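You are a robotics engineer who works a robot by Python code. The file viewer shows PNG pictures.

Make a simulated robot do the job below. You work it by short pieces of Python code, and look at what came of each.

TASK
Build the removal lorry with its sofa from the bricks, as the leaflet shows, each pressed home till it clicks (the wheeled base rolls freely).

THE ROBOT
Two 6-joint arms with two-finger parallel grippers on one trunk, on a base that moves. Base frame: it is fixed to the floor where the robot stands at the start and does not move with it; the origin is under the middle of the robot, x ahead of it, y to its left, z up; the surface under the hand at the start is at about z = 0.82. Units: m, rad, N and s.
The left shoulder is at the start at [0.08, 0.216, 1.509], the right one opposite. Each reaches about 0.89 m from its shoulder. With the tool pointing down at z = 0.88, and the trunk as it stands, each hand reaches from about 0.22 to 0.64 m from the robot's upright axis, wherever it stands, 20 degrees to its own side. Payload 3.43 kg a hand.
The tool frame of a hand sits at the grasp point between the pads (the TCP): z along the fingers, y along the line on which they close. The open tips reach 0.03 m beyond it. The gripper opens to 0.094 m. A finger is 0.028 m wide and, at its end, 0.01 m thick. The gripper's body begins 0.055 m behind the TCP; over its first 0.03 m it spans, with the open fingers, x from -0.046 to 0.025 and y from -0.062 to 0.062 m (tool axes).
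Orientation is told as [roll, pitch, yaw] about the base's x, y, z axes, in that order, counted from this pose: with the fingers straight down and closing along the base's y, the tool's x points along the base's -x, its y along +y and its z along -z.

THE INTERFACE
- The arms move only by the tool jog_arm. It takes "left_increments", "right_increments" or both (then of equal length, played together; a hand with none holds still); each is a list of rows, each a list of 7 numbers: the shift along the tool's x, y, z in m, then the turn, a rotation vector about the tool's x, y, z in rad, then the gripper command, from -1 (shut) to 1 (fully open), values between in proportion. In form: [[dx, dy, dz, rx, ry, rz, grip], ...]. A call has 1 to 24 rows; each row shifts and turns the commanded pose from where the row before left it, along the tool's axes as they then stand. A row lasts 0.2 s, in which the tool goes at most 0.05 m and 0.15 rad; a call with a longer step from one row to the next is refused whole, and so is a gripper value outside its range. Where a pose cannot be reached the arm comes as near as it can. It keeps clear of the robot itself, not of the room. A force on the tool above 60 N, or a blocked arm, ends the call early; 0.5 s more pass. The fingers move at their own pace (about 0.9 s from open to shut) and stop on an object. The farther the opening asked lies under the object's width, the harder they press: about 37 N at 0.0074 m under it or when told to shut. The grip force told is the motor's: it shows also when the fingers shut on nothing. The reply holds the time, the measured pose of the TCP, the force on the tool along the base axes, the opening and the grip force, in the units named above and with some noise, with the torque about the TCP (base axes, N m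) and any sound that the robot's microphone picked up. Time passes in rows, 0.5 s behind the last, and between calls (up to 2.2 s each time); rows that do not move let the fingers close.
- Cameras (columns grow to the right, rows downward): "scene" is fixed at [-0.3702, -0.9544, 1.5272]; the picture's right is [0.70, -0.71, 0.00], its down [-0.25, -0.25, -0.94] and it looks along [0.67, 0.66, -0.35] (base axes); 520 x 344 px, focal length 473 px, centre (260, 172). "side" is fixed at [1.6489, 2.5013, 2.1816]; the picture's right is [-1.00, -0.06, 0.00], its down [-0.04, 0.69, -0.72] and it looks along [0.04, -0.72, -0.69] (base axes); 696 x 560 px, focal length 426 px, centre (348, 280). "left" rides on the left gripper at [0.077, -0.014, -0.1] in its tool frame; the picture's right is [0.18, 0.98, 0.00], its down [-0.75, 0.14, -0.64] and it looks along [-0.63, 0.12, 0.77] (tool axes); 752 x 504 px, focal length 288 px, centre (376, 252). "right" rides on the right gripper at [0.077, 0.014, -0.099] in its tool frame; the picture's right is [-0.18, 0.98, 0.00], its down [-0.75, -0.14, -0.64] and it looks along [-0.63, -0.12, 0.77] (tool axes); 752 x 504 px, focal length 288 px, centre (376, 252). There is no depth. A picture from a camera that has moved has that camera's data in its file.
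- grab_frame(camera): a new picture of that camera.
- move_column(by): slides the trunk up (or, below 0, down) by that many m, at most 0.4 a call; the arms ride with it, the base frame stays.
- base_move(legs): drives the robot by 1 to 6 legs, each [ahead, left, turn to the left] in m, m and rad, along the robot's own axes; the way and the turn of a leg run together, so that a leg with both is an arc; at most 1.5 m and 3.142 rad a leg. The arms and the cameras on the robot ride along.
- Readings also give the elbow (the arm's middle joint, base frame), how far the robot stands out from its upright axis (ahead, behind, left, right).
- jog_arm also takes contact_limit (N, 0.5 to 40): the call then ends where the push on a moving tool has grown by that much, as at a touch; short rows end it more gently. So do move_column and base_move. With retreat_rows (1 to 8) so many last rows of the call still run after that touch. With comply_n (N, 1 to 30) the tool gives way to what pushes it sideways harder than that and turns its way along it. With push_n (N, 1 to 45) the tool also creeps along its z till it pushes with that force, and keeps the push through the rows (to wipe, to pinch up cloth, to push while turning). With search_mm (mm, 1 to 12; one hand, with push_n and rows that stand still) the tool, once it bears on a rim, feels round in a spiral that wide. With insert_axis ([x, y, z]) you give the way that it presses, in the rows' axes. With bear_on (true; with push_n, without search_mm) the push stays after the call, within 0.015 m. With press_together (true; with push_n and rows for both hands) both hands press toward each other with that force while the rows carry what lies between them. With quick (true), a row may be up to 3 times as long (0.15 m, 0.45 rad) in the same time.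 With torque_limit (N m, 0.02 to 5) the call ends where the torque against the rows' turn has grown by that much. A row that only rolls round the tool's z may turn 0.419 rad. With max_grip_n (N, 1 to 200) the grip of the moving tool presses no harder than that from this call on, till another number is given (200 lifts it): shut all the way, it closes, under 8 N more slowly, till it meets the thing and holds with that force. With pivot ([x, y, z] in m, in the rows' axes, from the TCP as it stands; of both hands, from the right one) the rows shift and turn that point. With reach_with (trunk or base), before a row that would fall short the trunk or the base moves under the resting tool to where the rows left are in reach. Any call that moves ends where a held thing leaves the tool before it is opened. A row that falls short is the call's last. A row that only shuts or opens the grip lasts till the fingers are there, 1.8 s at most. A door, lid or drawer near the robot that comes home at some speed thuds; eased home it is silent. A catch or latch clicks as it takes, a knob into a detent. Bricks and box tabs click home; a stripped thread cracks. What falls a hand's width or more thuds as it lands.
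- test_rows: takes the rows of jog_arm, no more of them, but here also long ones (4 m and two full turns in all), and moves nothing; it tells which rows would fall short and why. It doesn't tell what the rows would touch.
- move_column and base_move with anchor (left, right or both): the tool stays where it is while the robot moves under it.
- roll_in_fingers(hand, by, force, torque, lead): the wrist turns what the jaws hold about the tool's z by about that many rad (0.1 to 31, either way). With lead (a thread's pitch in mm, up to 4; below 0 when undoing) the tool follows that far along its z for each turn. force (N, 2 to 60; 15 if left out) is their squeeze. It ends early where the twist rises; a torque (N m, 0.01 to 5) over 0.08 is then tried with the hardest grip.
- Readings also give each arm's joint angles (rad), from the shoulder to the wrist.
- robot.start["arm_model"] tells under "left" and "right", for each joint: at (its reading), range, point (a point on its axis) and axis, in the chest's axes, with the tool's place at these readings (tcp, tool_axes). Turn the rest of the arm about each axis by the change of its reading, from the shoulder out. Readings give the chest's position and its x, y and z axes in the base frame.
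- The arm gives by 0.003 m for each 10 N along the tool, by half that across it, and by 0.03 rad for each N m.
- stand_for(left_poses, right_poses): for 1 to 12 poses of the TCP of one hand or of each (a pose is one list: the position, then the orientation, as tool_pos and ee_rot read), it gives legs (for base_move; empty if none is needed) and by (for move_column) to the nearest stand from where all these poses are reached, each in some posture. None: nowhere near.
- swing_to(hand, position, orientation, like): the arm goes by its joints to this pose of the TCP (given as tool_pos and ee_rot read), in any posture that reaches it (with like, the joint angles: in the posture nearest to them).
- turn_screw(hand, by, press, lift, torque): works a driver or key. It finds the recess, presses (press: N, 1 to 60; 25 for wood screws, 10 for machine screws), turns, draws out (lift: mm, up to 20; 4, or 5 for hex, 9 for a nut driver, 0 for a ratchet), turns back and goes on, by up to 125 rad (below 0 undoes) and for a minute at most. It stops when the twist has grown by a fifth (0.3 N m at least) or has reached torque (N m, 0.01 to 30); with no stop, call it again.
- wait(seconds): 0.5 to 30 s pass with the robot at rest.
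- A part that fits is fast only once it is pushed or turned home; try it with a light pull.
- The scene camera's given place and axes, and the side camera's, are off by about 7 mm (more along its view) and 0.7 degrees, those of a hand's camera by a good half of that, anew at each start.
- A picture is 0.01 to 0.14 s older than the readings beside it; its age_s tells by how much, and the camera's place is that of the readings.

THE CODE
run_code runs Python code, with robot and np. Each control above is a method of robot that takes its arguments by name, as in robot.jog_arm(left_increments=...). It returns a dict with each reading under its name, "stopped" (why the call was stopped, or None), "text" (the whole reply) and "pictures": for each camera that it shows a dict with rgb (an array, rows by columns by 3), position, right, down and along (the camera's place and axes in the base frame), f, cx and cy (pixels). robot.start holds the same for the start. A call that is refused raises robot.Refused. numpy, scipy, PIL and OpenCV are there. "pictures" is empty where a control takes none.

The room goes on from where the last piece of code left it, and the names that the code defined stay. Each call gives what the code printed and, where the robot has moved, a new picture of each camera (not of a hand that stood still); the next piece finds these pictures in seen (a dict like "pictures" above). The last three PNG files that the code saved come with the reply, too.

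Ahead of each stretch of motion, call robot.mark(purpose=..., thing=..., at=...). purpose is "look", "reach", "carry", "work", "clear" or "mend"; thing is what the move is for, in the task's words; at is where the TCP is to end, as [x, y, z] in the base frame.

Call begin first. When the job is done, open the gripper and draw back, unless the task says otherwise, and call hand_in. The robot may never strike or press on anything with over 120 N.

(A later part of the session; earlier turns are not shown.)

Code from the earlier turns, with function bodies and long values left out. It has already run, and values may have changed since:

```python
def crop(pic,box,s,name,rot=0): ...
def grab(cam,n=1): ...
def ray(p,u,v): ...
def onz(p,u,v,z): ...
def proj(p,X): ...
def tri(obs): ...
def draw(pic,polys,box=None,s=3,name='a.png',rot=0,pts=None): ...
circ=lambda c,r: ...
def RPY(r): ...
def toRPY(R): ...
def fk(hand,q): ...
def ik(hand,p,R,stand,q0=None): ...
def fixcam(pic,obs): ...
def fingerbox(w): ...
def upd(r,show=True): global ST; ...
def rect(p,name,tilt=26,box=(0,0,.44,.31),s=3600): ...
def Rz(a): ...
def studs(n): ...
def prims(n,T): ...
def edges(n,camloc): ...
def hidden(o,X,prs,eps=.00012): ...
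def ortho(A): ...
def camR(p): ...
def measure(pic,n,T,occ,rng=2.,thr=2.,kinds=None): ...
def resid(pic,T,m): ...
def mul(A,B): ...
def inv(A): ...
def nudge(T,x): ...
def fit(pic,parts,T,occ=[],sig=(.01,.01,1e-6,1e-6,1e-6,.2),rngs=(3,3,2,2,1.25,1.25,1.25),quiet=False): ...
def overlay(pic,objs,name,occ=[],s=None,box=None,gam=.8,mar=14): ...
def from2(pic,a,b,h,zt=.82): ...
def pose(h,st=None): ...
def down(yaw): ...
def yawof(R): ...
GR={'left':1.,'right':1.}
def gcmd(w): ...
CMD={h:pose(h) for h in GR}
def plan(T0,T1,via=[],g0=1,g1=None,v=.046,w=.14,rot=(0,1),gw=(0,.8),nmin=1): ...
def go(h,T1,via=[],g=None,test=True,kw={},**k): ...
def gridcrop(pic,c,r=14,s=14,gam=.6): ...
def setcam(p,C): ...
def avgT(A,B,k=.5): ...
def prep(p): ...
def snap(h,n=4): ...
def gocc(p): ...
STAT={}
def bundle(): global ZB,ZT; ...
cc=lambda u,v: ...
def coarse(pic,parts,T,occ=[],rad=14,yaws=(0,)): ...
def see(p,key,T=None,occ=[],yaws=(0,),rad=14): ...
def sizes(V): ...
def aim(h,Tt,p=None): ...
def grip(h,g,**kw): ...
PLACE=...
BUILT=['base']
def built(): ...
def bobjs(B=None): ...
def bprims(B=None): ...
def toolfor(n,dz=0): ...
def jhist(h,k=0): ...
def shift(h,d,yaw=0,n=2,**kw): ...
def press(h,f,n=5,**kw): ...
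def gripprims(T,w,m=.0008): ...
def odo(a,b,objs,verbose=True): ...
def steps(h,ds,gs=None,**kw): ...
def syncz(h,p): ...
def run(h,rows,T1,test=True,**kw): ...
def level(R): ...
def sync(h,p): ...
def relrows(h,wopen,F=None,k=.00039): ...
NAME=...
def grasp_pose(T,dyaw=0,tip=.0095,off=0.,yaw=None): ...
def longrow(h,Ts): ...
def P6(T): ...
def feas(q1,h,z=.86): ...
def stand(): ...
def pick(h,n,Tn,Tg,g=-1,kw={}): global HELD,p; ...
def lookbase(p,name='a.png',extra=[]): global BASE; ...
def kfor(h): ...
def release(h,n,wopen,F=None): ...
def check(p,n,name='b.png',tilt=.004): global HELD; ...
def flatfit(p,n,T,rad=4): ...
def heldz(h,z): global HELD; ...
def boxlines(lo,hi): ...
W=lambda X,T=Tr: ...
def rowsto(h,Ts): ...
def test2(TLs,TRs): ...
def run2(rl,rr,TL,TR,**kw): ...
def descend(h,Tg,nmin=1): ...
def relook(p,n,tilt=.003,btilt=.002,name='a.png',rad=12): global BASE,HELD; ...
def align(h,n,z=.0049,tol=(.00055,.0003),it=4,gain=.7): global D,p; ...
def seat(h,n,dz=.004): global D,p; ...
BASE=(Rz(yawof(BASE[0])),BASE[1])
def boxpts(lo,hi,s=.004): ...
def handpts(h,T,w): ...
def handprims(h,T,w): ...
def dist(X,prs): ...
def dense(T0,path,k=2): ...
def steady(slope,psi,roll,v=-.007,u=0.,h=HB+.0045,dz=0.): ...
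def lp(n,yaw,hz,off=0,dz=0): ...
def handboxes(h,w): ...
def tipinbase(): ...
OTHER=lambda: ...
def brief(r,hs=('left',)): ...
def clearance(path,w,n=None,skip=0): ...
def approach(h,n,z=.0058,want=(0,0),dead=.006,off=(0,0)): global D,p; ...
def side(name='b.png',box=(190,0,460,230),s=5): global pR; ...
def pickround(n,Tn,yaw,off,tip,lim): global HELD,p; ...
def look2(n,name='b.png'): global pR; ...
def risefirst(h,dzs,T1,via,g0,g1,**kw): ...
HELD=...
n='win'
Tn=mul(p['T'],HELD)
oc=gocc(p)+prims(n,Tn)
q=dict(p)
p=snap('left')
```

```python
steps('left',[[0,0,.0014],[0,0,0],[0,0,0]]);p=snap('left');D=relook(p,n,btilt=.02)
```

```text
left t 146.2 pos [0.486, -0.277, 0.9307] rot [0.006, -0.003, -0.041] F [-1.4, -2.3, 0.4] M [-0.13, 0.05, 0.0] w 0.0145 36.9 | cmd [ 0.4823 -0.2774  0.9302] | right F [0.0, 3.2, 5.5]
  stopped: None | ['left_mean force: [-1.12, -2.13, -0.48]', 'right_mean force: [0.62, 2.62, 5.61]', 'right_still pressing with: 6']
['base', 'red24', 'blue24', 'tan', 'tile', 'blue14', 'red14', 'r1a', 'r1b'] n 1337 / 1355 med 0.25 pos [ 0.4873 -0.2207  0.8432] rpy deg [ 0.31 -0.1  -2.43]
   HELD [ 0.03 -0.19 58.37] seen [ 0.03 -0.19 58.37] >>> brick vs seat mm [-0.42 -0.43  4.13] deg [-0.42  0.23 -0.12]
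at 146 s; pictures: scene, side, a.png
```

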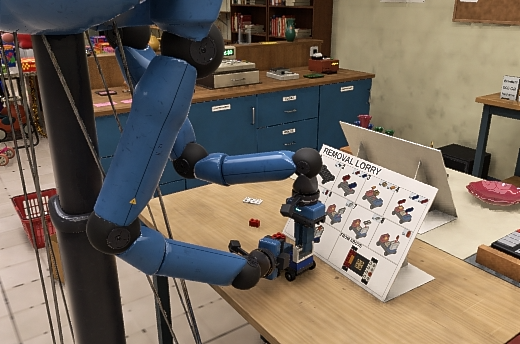

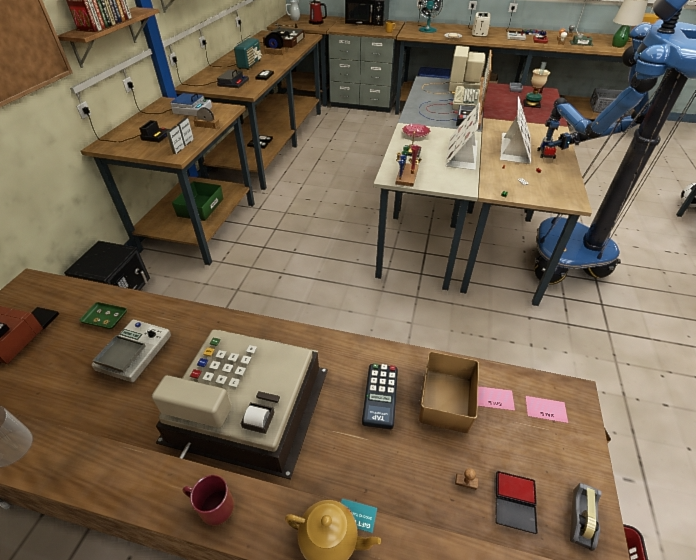

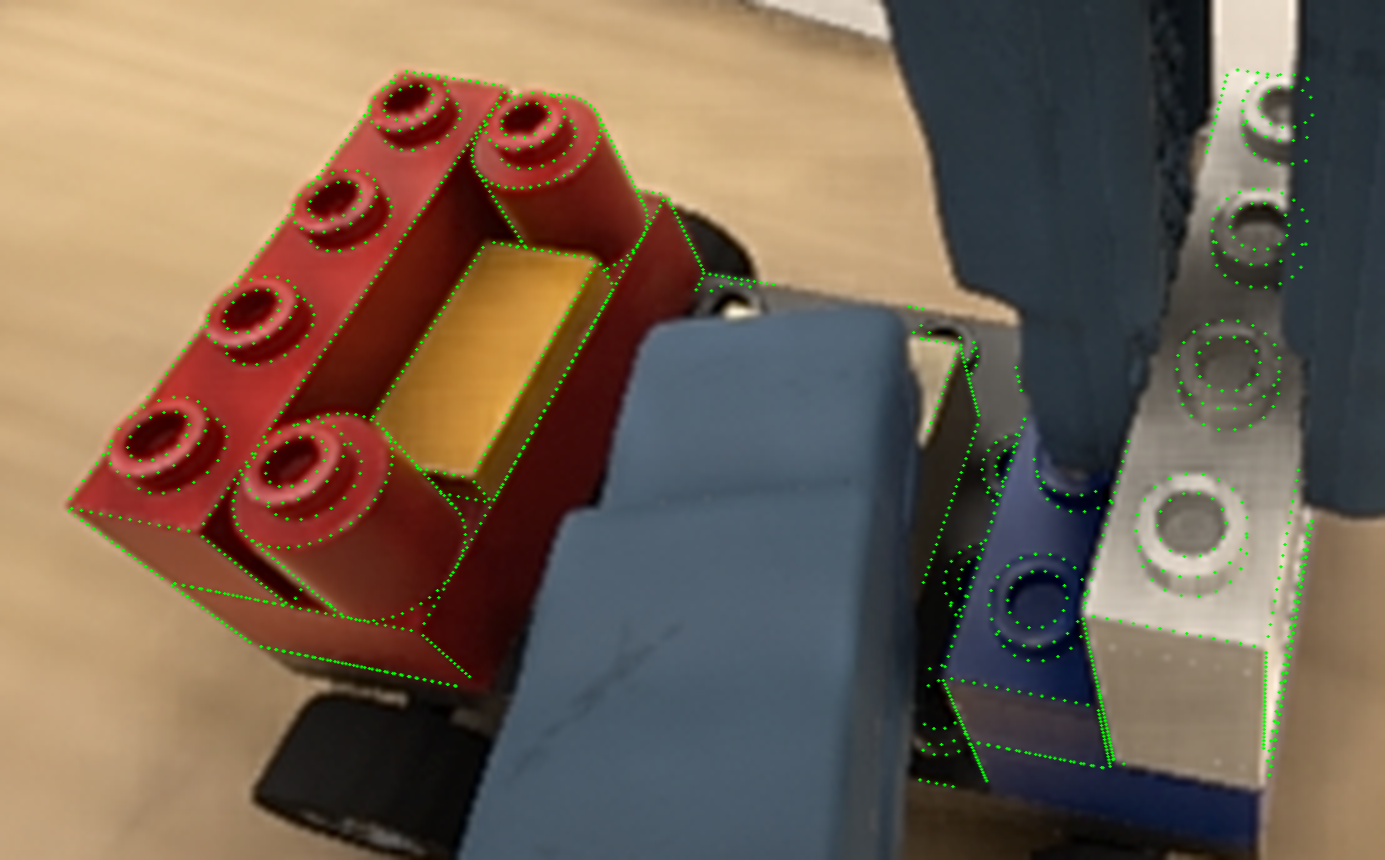

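```python
r=press('left',22,8);print('click' in r['text'], r['text'][-300:]);p=snap('left');D=relook(p,n,btilt=.02)
```

```text
left t 148.1 pos [0.4836, -0.2769, 0.927] rot [0.008, -0.006, -0.04] F [-0.9, 2.1, 22.0] M [0.1, 0.15, -0.03] w 0.0145 36.8 | cmd [ 0.4823 -0.2774  0.927 ] | right F [0.0, -2.6, 6.5]
  stopped: None | ['left_mean force: [-2.04, 0.66, 17.97]', 'right_mean force: [0.36, -0.59, 6.24]', 'right_still pressing with: 6', 'heard: click']
True l's z of: [4.014, -1.745]
trunk travel left (down, up): [-0.76, 0.08]
robot x, y, heading: [0.1595, -0.024, -0.281]
stands out: [0.436, 0.377, 0.371, 0.347]
chest position: [0.1571, -0.0214, 1.4282]
chest axes: [[0.961, -0.2765, 0.0022], [0.2765, 0.961, -0.0006], [-0.0019, 0.0012, 1.0]]
heard: click
['base', 'red24', 'blue24', 'tan', 'tile', 'blue14', 'red14', 'r1a', 'r1b'] n 1246 / 1271 med 0.25 pos [ 0.4861 -0.221   0.843 ] rpy deg [ 0.34 -0.09 -2.44]
   HELD [ 0.02 -0.17 58.41] seen [ 0.02 -0.17 58.41] >>> brick vs seat mm [-0.36 -0.44  1.06] deg [-0.46  0.08 -0.07]
at 148 s; pictures: scene, left, side, a.png
```

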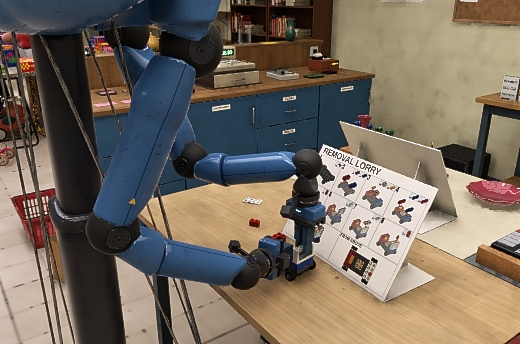

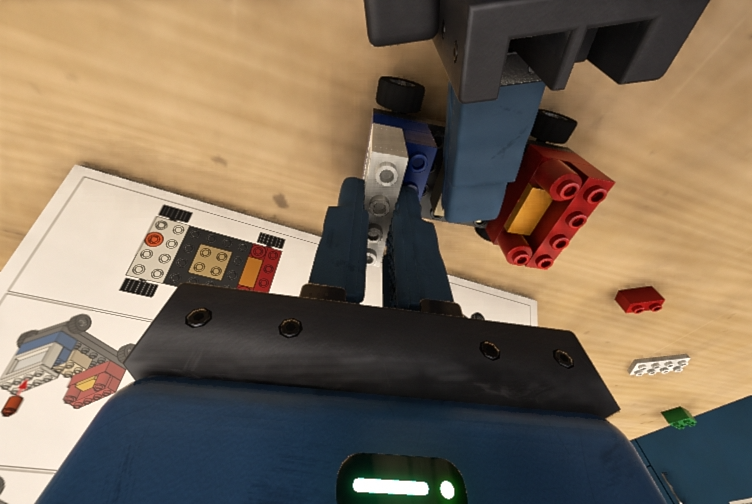

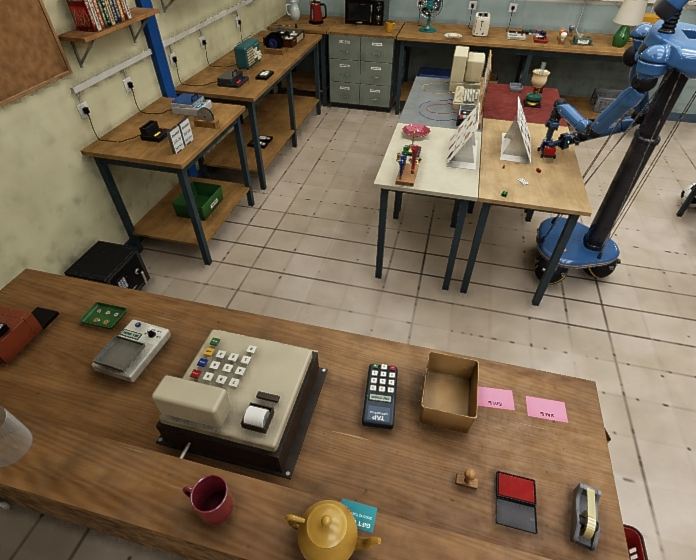

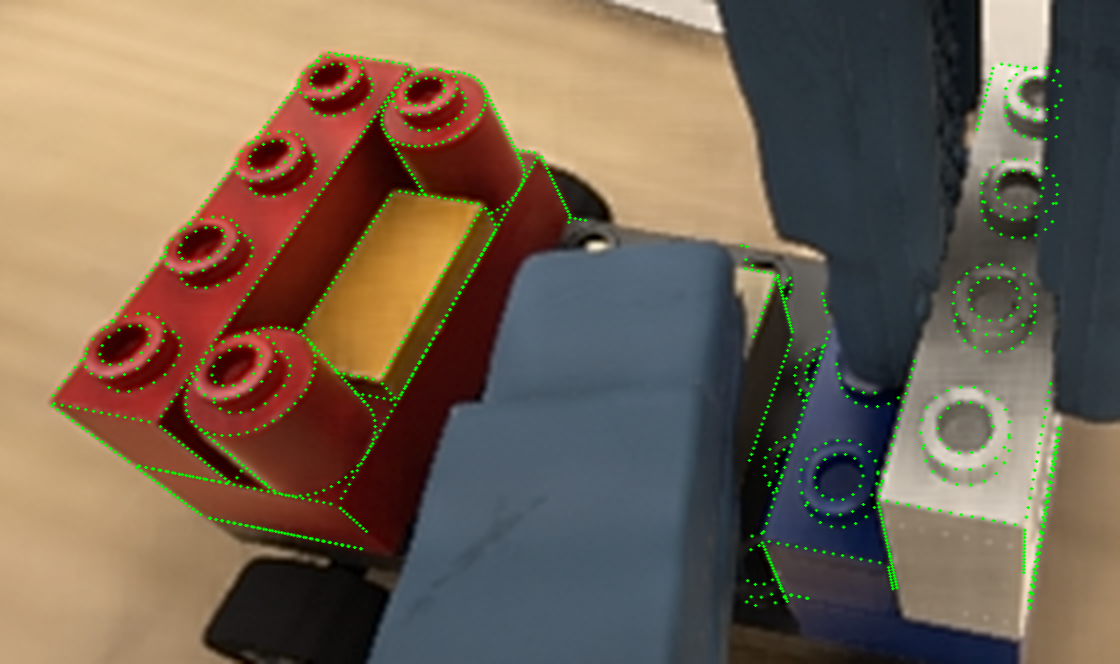

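```python
r=release('left',n,.026);p=snap('left');sync('left',p);D=check(p,n,'a.png');BUILT.append(n)
Tw=STAT['white'];print(Tw[1],np.degrees(yawof(Tw[0])))
T2=flatfit(p,'white',Tw,8);overlay(p,[('white',T2)],'b.png',gocc(p),mar=20)
```

```text
left t 149.3 pos [0.4852, -0.277, 0.9293] rot [0.001, -0.001, -0.041] F [0.1, -0.6, 0.9] M [0.01, 0.0, -0.02] w 0.0266 0.1 | cmd [ 0.4836 -0.2769  0.927 ] | right F [-2.2, 0.8, 7.2]
  stopped: None | ['right_still pressing with: 6']
['base', 'red24', 'blue24', 'tan', 'tile', 'blue14', 'red14', 'r1a', 'r1b'] n 1852 / 2283 med 0.25 pos [ 0.4871 -0.2217  0.8432] rpy deg [ 0.05  0.02 -2.31]
['base', 'red24', 'blue24', 'tan', 'tile', 'blue14', 'red14', 'r1a', 'r1b'] n 1399 / 1413 med 0.25 pos [ 0.4872 -0.2216  0.8431] rpy deg [ 0.05  0.   -2.28]
   HELD [ 0.33 -1.23 60.56] seen [ 0.33 -1.23 60.56] >>> brick vs seat mm [-0.27 -0.36  0.69] deg [-0.65  0.04 -0.18]
[0.7235 0.1484 0.8173] -68.27808614522891
['white'] n 180 / 183 med 0.25 pos [0.7247 0.1483 0.8179] rpy deg [  0.     0.   -68.64]
at 149 s; pictures: scene, left, side, a.png, b.png
```

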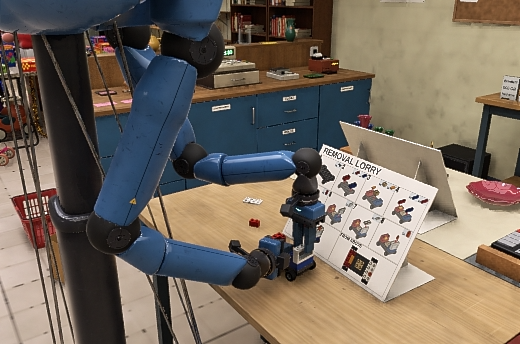

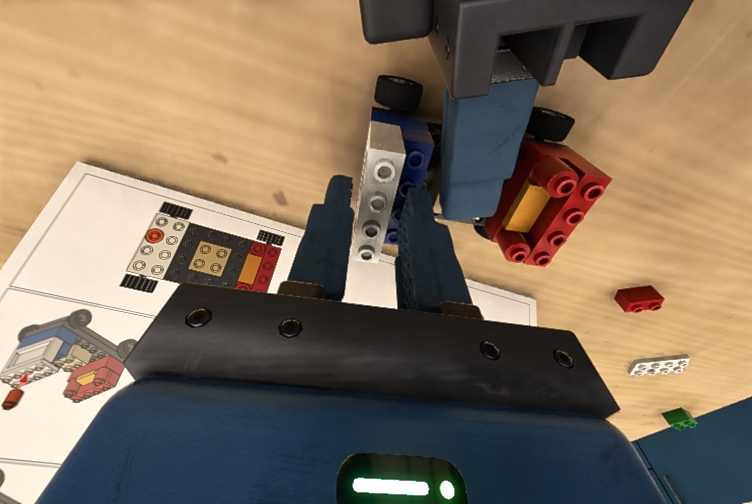

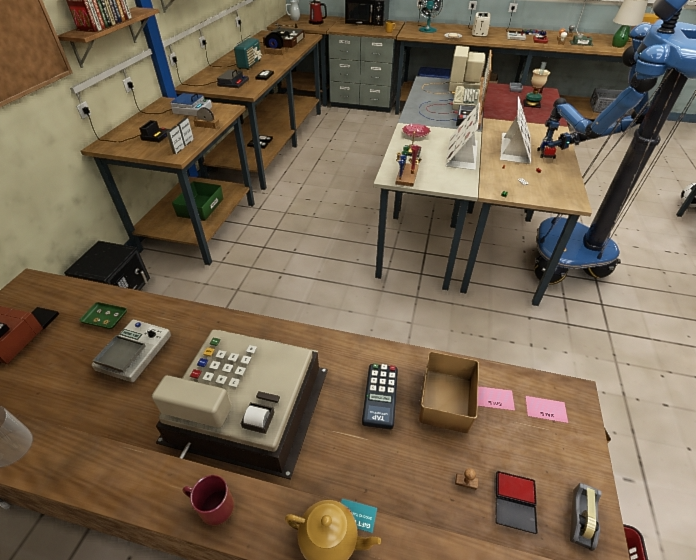

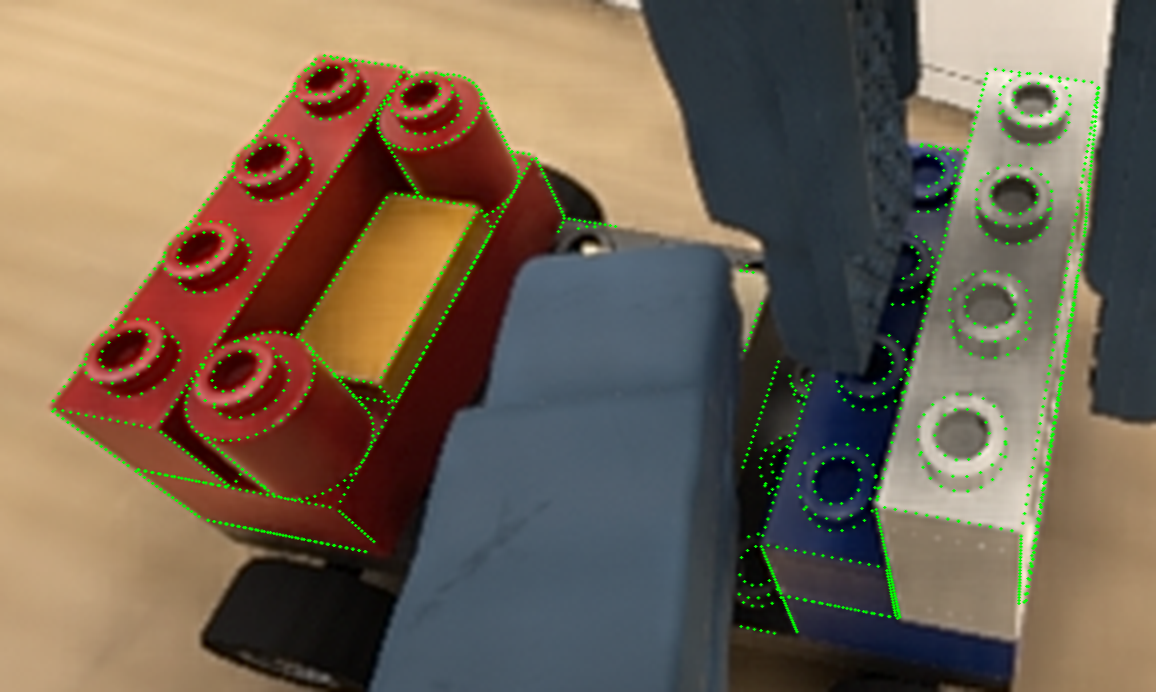

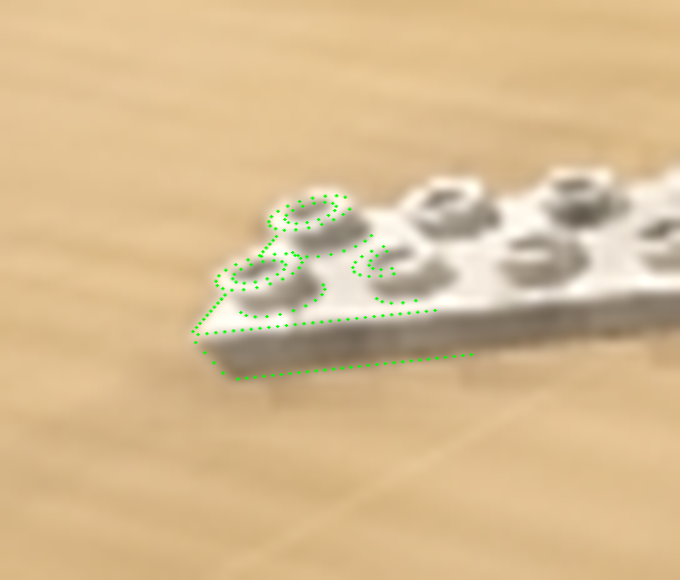

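```python
n='white';Tw=T2;Tg=grasp_pose(Tw,tip=.0037);Th=(Tg[0],Tg[1]+[0,0,.025]);t0=CMD['left'][1]
via=[t0+[0.002,0.003,.04],[.53,-.17,.962],[.575,.04,.945],[.70,.14,.905]]
rows,path=risefirst('left',[.011,.014],Th,via,GR['left'],gcmd(.048),rot=(.15,.9),gw=(.25,1))
c=clearance(path,.026);c2=clearance(path,.048,skip=10)
for q in path: print(q[1].round(4),np.degrees(toRPY(q[0])).round(1))
assert c[0]>2 and c2[3]>30 and c2[2]>10
robot.mark(purpose='reach',thing=NAME[n],at=Tg[1].tolist())
run('left',rows,Th)
p=snap('left');Tw=see(p,n,Tw,yaws=(-.04,0,.04));overlay(p,[(n,Tw)],'a.png',gocc(p),mar=30);print(mul(inv(p['T']),Tw)[1]*1000)
```

```text
clearance cart/right/loose/leaflet [ 4.3  9.2 16.7 87.6] at [ 0  0 31 15] of 32
clearance cart/right/loose/leaflet [35.5 41.3 19.6 86.2] at [ 2  0 21  4] of 22
[ 0.485  -0.2768  0.9409] [ 0.   0.  -2.3]
[ 0.485  -0.2768  0.9549] [ 0.   0.  -2.3]
[ 0.4914 -0.2627  0.9649] [ 0.   0.  -2.3]
[ 0.5055 -0.2291  0.9664] [ 0.   0.  -2.3]
[ 0.5206 -0.1888  0.9634] [ 0.   0.  -5.6]
[ 0.5328 -0.1476  0.9601] [  0.    0.  -12.9]
[ 0.5433 -0.106   0.9568] [  0.    0.  -20.1]
[ 0.5527 -0.0641  0.9534] [  0.    0.  -27.3]
[ 0.5639 -0.0227  0.9493] [  0.    0.  -34.5]
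[0.5801 0.0168 0.9438] [  0.    0.  -41.7]
[0.6021 0.053  0.9365] [  0.   0. -49.]
[0.6304 0.0841 0.9273] [  0.    0.  -56.2]
[0.663  0.1098 0.9158] [  0.    0.  -63.4]
[0.6956 0.1329 0.8998] [  0.    0.  -68.6]
[0.7161 0.1447 0.8849] [  0.    0.  -68.6]
[0.7247 0.1483 0.876 ] [  0.    0.  -68.6]
left t 153.0 pos [0.7243, 0.1503, 0.876] rot [0.005, -0.005, -1.195] F [0.1, -0.1, -0.1] M [0.02, 0.02, 0.03] w 0.0485 0.1 | cmd [0.7247 0.1483 0.876 ] | right F [-0.8, 0.4, 5.5]
  stopped: None | ['right_still pressing with: 6']
['white'] n 580 / 582 med 0.13 pos [0.7234 0.1476 0.8178] rpy deg [  0.    -0.   -68.41]
[-1.73   -1.1548 57.6074]
at 153 s; pictures: scene, left, side, a.png
```

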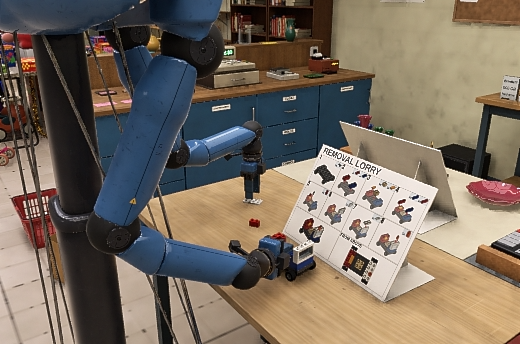

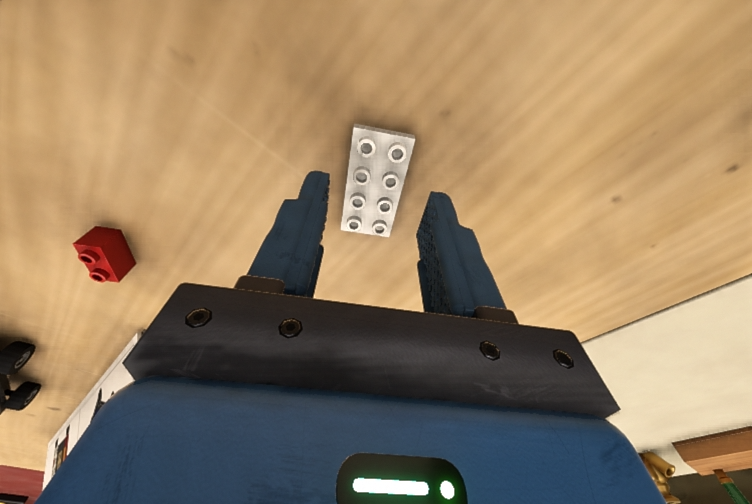

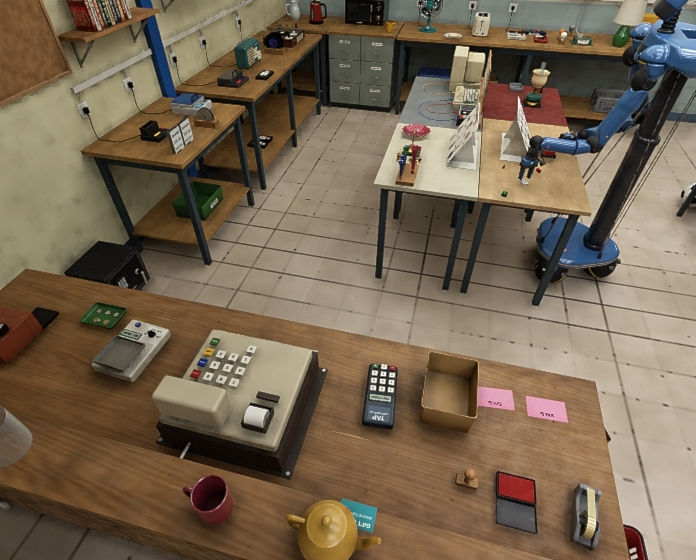

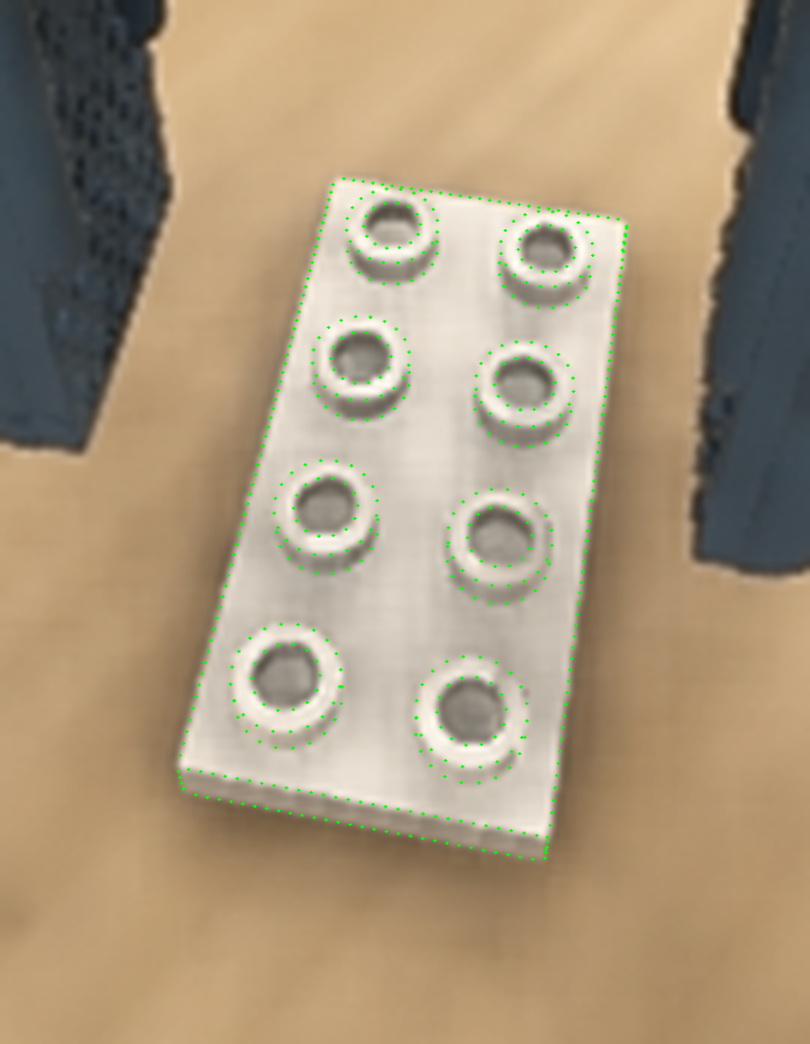

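```python
Tg=grasp_pose(Tw,tip=.0038)
rows,T=descend('left',Tg,3);run('left',rows,T)
p=snap('left');T2=see(p,n,Tw);L=mul(inv(p['T']),T2);print('in tool',L[1]*1000,np.degrees(toRPY(p['T'][0])),np.degrees(yawof(T2[0])))
overlay(p,[(n,T2)],'a.png',gocc(p),mar=40)
```

```text
left t 154.0 pos [0.7243, 0.147, 0.8535] rot [0.005, -0.003, -1.195] F [0.3, -0.5, -0.1] M [-0.02, 0.02, -0.01] w 0.0485 0.0 | cmd [0.7247 0.1461 0.8518] | right F [-0.5, 0.1, 5.8]
  stopped: None | ['right_still pressing with: 6']
['white'] n 639 / 642 med 0.13 pos [0.7234 0.1475 0.8187] rpy deg [ -0.    -0.   -68.29]
in tool [ 0.896   0.3505 34.298 ] [  0.3014  -0.2553 -68.3489] -68.28678237305925
at 154 s; pictures: scene, left, side, a.png
```

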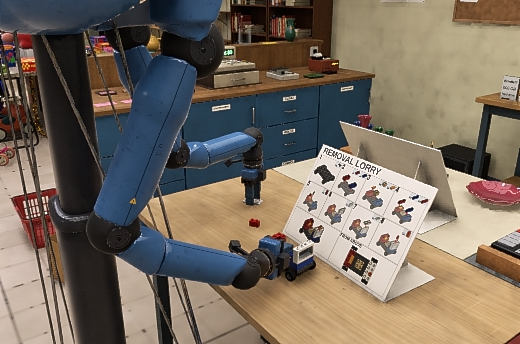

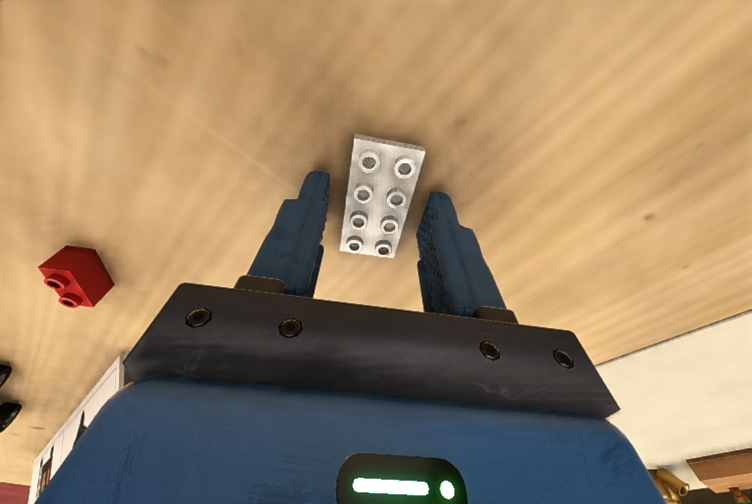

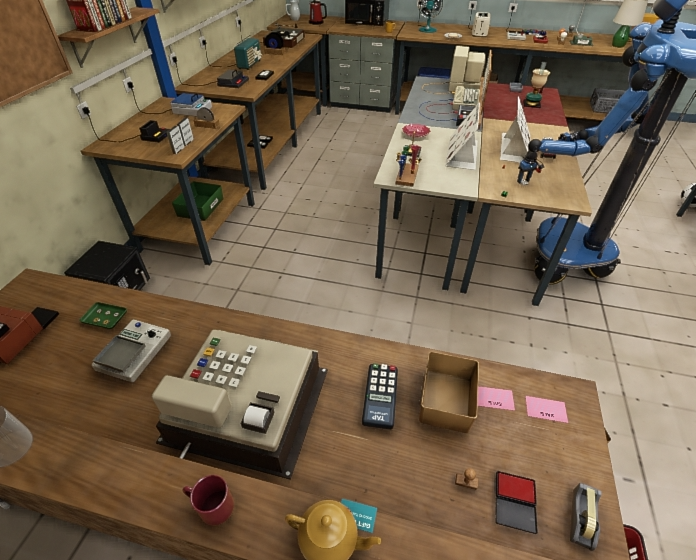

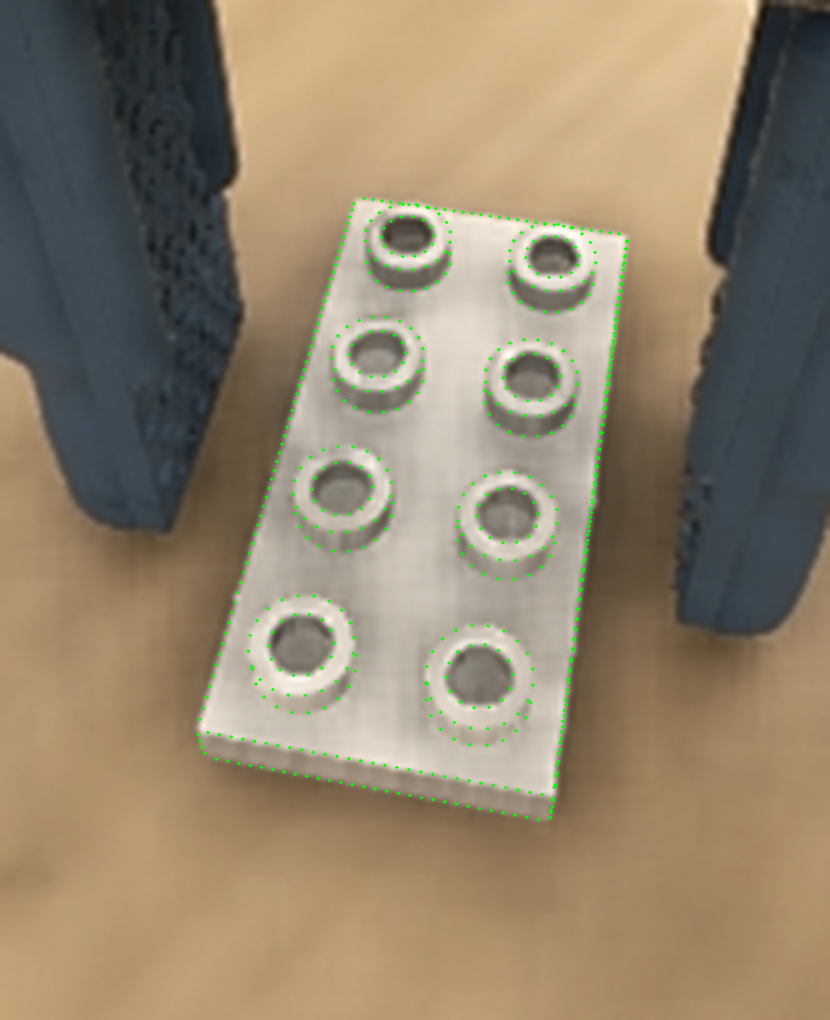

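```python
steps('left',[[0,0,-.002],[0,0,0]],[gcmd(.04)]*2)
p=snap('left');T2=see(p,n,T2);L=mul(inv(p['T']),T2);print('in tool',L[1]*1000)
if .0315<L[1][2]<.0333:
    grip('left',-1);p=snap('left');sync('left',p);T2=(T2[0],T2[1]-p['T'][0][:,1]*L[1][1])
    T2,M=fit(p,n,coarse(p,n,T2,gocc(p),4),gocc(p),(.003,.003,.002,.004,.004,.03));HELD=mul(inv(p['T']),T2);print('HELD',HELD[1]*1000,HELD[0])
overlay(p,[(n,T2)],'a.png',gocc(p),mar=40)
```

```text
left t 154.7 pos [0.7238, 0.1459, 0.8503] rot [0.005, -0.005, -1.195] F [0.4, -0.3, 0.0] M [-0.01, 0.0, -0.02] w 0.0405 0.1 | cmd [0.7247 0.1461 0.8498] | right F [-0.4, 0.2, 5.7]
  stopped: None | ['right_still pressing with: 6']
['white'] n 641 / 642 med 0.13 pos [0.7232 0.1469 0.8179] rpy deg [ -0.    -0.   -68.39]
in tool [ 1.5233  0.1748 32.1478]
left t 155.7 pos [0.7235, 0.146, 0.8502] rot [0.005, -0.005, -1.195] F [0.1, 0.3, 0.9] M [0.05, 0.01, 0.02] w 0.0309 37.4 | cmd [0.7247 0.1461 0.8498] | right F [-1.0, -0.9, 6.8]
  stopped: None | ['left_mean force: [-0.32, 0.0, -0.07]', 'right_mean force: [-0.69, 0.18, 5.92]', 'right_still pressing with: 6']
['white'] n 518 / 521 med 0.19 pos [0.7229 0.1469 0.818 ] rpy deg [ -0.06  -0.01 -68.39]
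HELD [ 1.3791  0.1215 31.9323] [[-1.      0.001  -0.0043]
 [ 0.001   1.      0.0064]
 [ 0.0043  0.0064 -1.    ]]
at 156 s; pictures: scene, left, side, a.png
```

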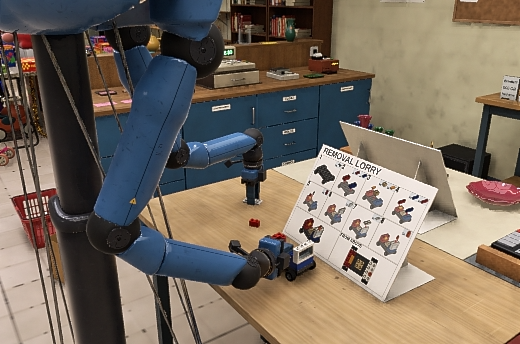

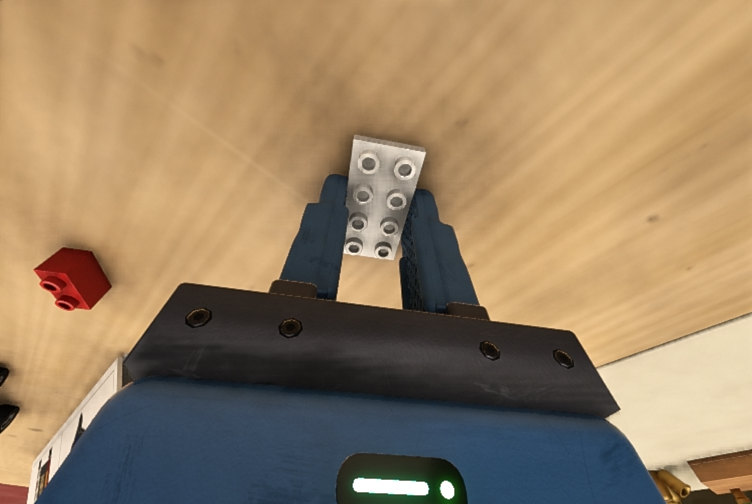

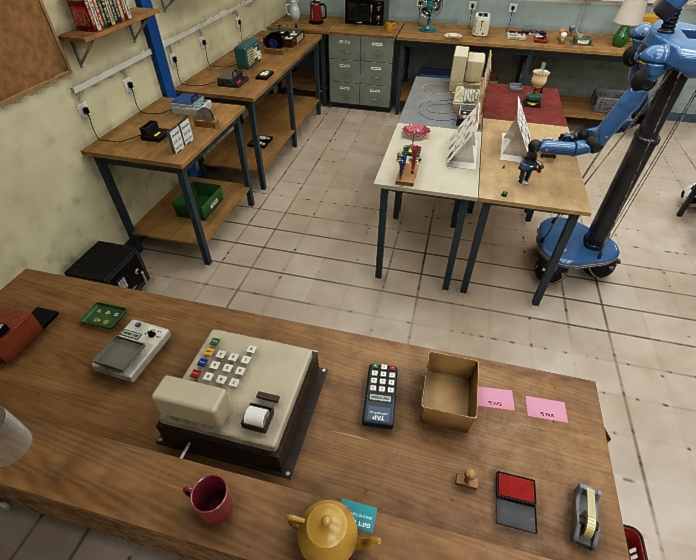

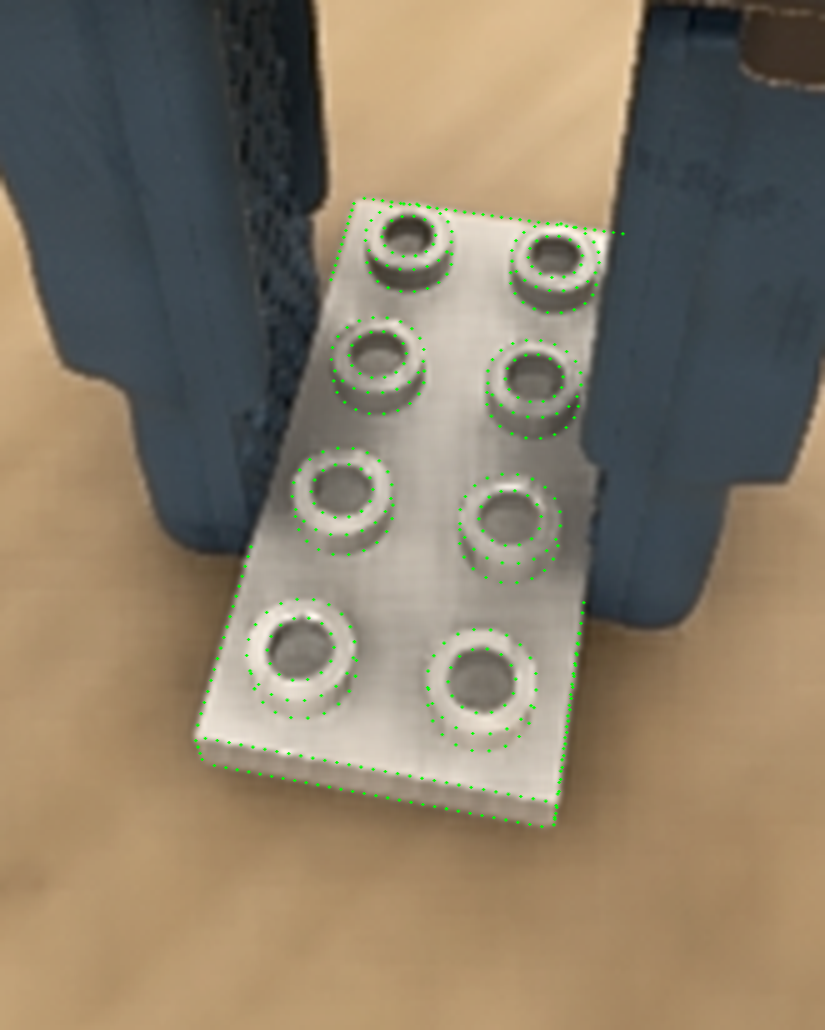

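```python
Tp=toolfor(n);Th=(Tp[0],Tp[1]+BASE[0]@np.array([0,.004,.017]));t0=CMD['left'][1]
via=[t0+[0,0,.03],[.69,.135,.91],[.575,.04,.945],[.53,-.17,.963],Th[1]+[.004,.006,.016]]
rows,path=plan(CMD['left'],Th,via,-1,rot=(.07,.8),nmin=16);c=clearance(path,.031,n)
for q in path: print(q[1].round(4),np.degrees(toRPY(q[0])).round(1))
assert c.min()>9
robot.mark(purpose='carry',thing=NAME[n],at=Tp[1].tolist())
run('left',rows,Th)
HZ=.002;p=snap('left');D=relook(p,n)
```

```text
clearance cart/right/loose/leaflet [13.2 11.3 63.5 75.4] at [31 31 10 18] of 32
[0.7216 0.1451 0.8669] [  0.    0.  -68.6]
[0.7069 0.1404 0.8947] [  0.    0.  -66.7]
[0.6778 0.1231 0.9114] [  0.1  -0.  -60.3]
[0.6489 0.1009 0.9223] [  0.1  -0.  -53.9]
[0.6208 0.0769 0.9311] [  0.2  -0.  -47.6]
[0.5972 0.0481 0.9385] [  0.2  -0.  -41.2]
[0.5787 0.0155 0.9446] [  0.2  -0.1 -34.8]
[ 0.5648 -0.0195  0.9494] [  0.3  -0.1 -28.5]
[ 0.5545 -0.0559  0.9532] [  0.3  -0.1 -22.1]
[ 0.5463 -0.0929  0.9564] [  0.4  -0.2 -15.7]
[ 0.5375 -0.1298  0.9596] [ 0.4 -0.2 -9.3]
[ 0.5275 -0.1663  0.9629] [ 0.4 -0.2 -3. ]
[ 0.5155 -0.2022  0.9662] [ 0.4 -0.2 -2.3]
[ 0.5006 -0.2371  0.9684] [ 0.4 -0.2 -2.3]
[ 0.4905 -0.259   0.9637] [ 0.4 -0.2 -2.3]
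[ 0.4867 -0.2661  0.956 ] [ 0.4 -0.2 -2.3]
left t 159.3 pos [0.4891, -0.2662, 0.9574] rot [0.006, -0.007, -0.035] F [-0.2, 0.1, -0.3] M [-0.02, 0.02, -0.01] w 0.0309 37.0 | cmd [ 0.4867 -0.2661  0.956 ] | right F [0.5, -0.4, 5.7]
  stopped: None | ['right_still pressing with: 6']
['base', 'red24', 'blue24', 'tan', 'tile', 'blue14', 'red14', 'r1a', 'r1b', 'win'] n 1597 / 1619 med 0.25 pos [ 0.4873 -0.2222  0.8434] rpy deg [-0.06  0.04 -2.29]
   HELD [ 1.23  0.15 31.98] seen [ 1.23  0.15 31.98] >>> brick vs seat mm [ 1.4   4.18 17.35] deg [-0.03 -0.14  0.26]
at 159 s; pictures: scene, left, side, a.png
```

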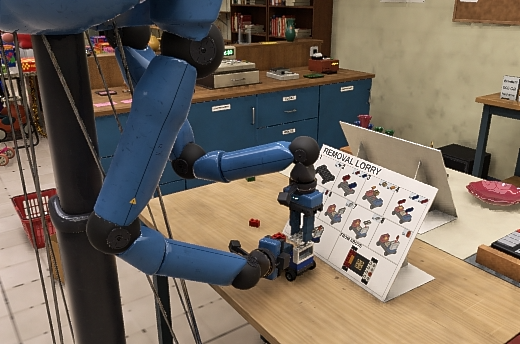

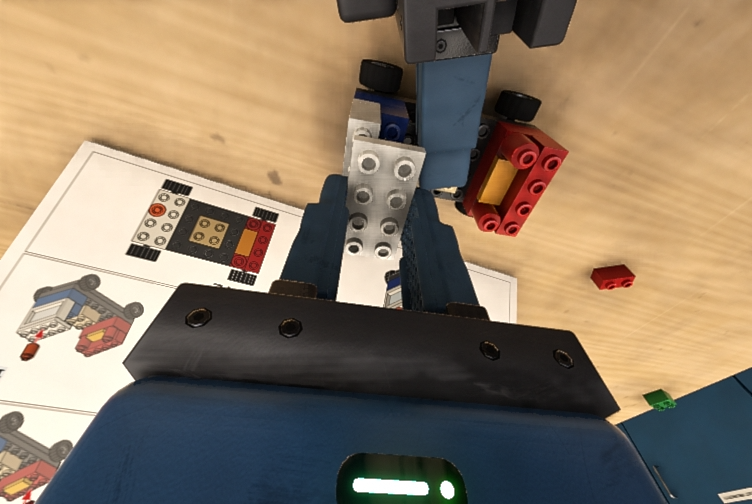

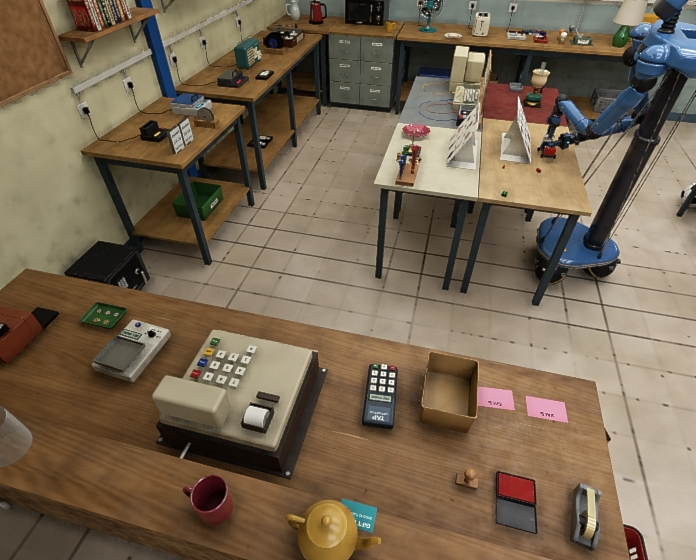

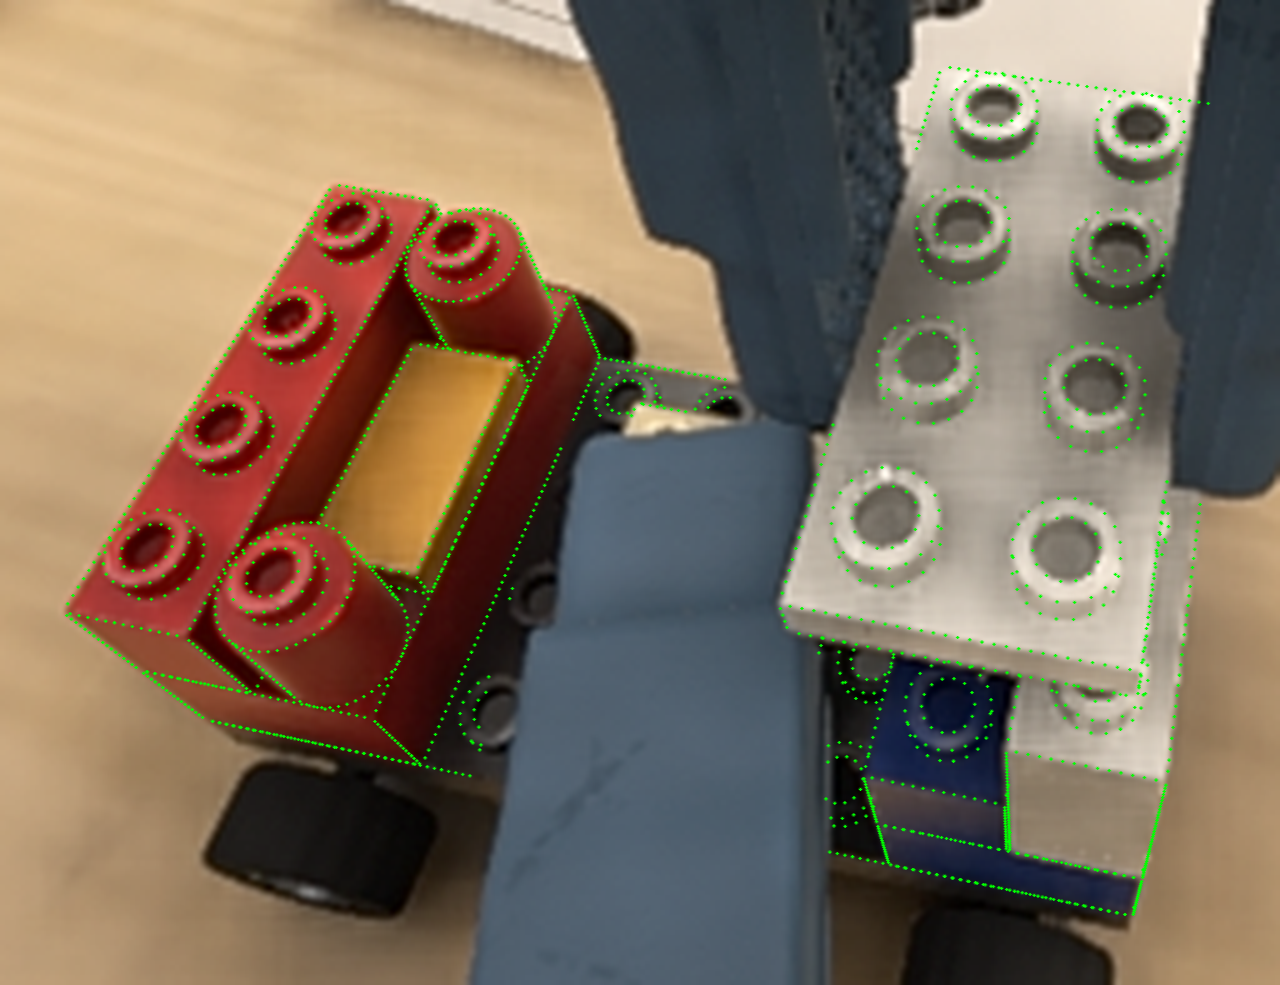

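```python
Tp=toolfor(n);print('room to right hand at seat',dist(handpts('left',Tp,.031),OTHER()),dist(handpts('left',Tp,.04),OTHER()))
approach('left',n,z=.0062,off=(-.00025,0),dead=.004)
```

```text
room to right hand at seat 2.5 2.5
left t 160.5 pos [0.4862, -0.2703, 0.9448] rot [0.007, -0.008, -0.045] F [0.5, -0.5, -1.2] M [-0.03, 0.01, 0.01] w 0.0309 37.4 | cmd [ 0.4849 -0.2702  0.9448] | right F [-1.3, 0.4, 6.2]
  stopped: None | ['right_still pressing with: 6']
['base', 'red24', 'blue24', 'tan', 'tile', 'blue14', 'red14', 'r1a', 'r1b', 'win'] n 1432 / 1450 med 0.25 pos [ 0.4864 -0.2214  0.8431] rpy deg [-0.02  0.01 -2.34]
   HELD [ 1.23  0.13 31.95] seen [ 1.23  0.13 31.95] >>> brick vs seat mm [-0.06 -0.26  5.42] deg [-0.03 -0.11 -0.22]
at 161 s; pictures: scene, left, side, a.png
```

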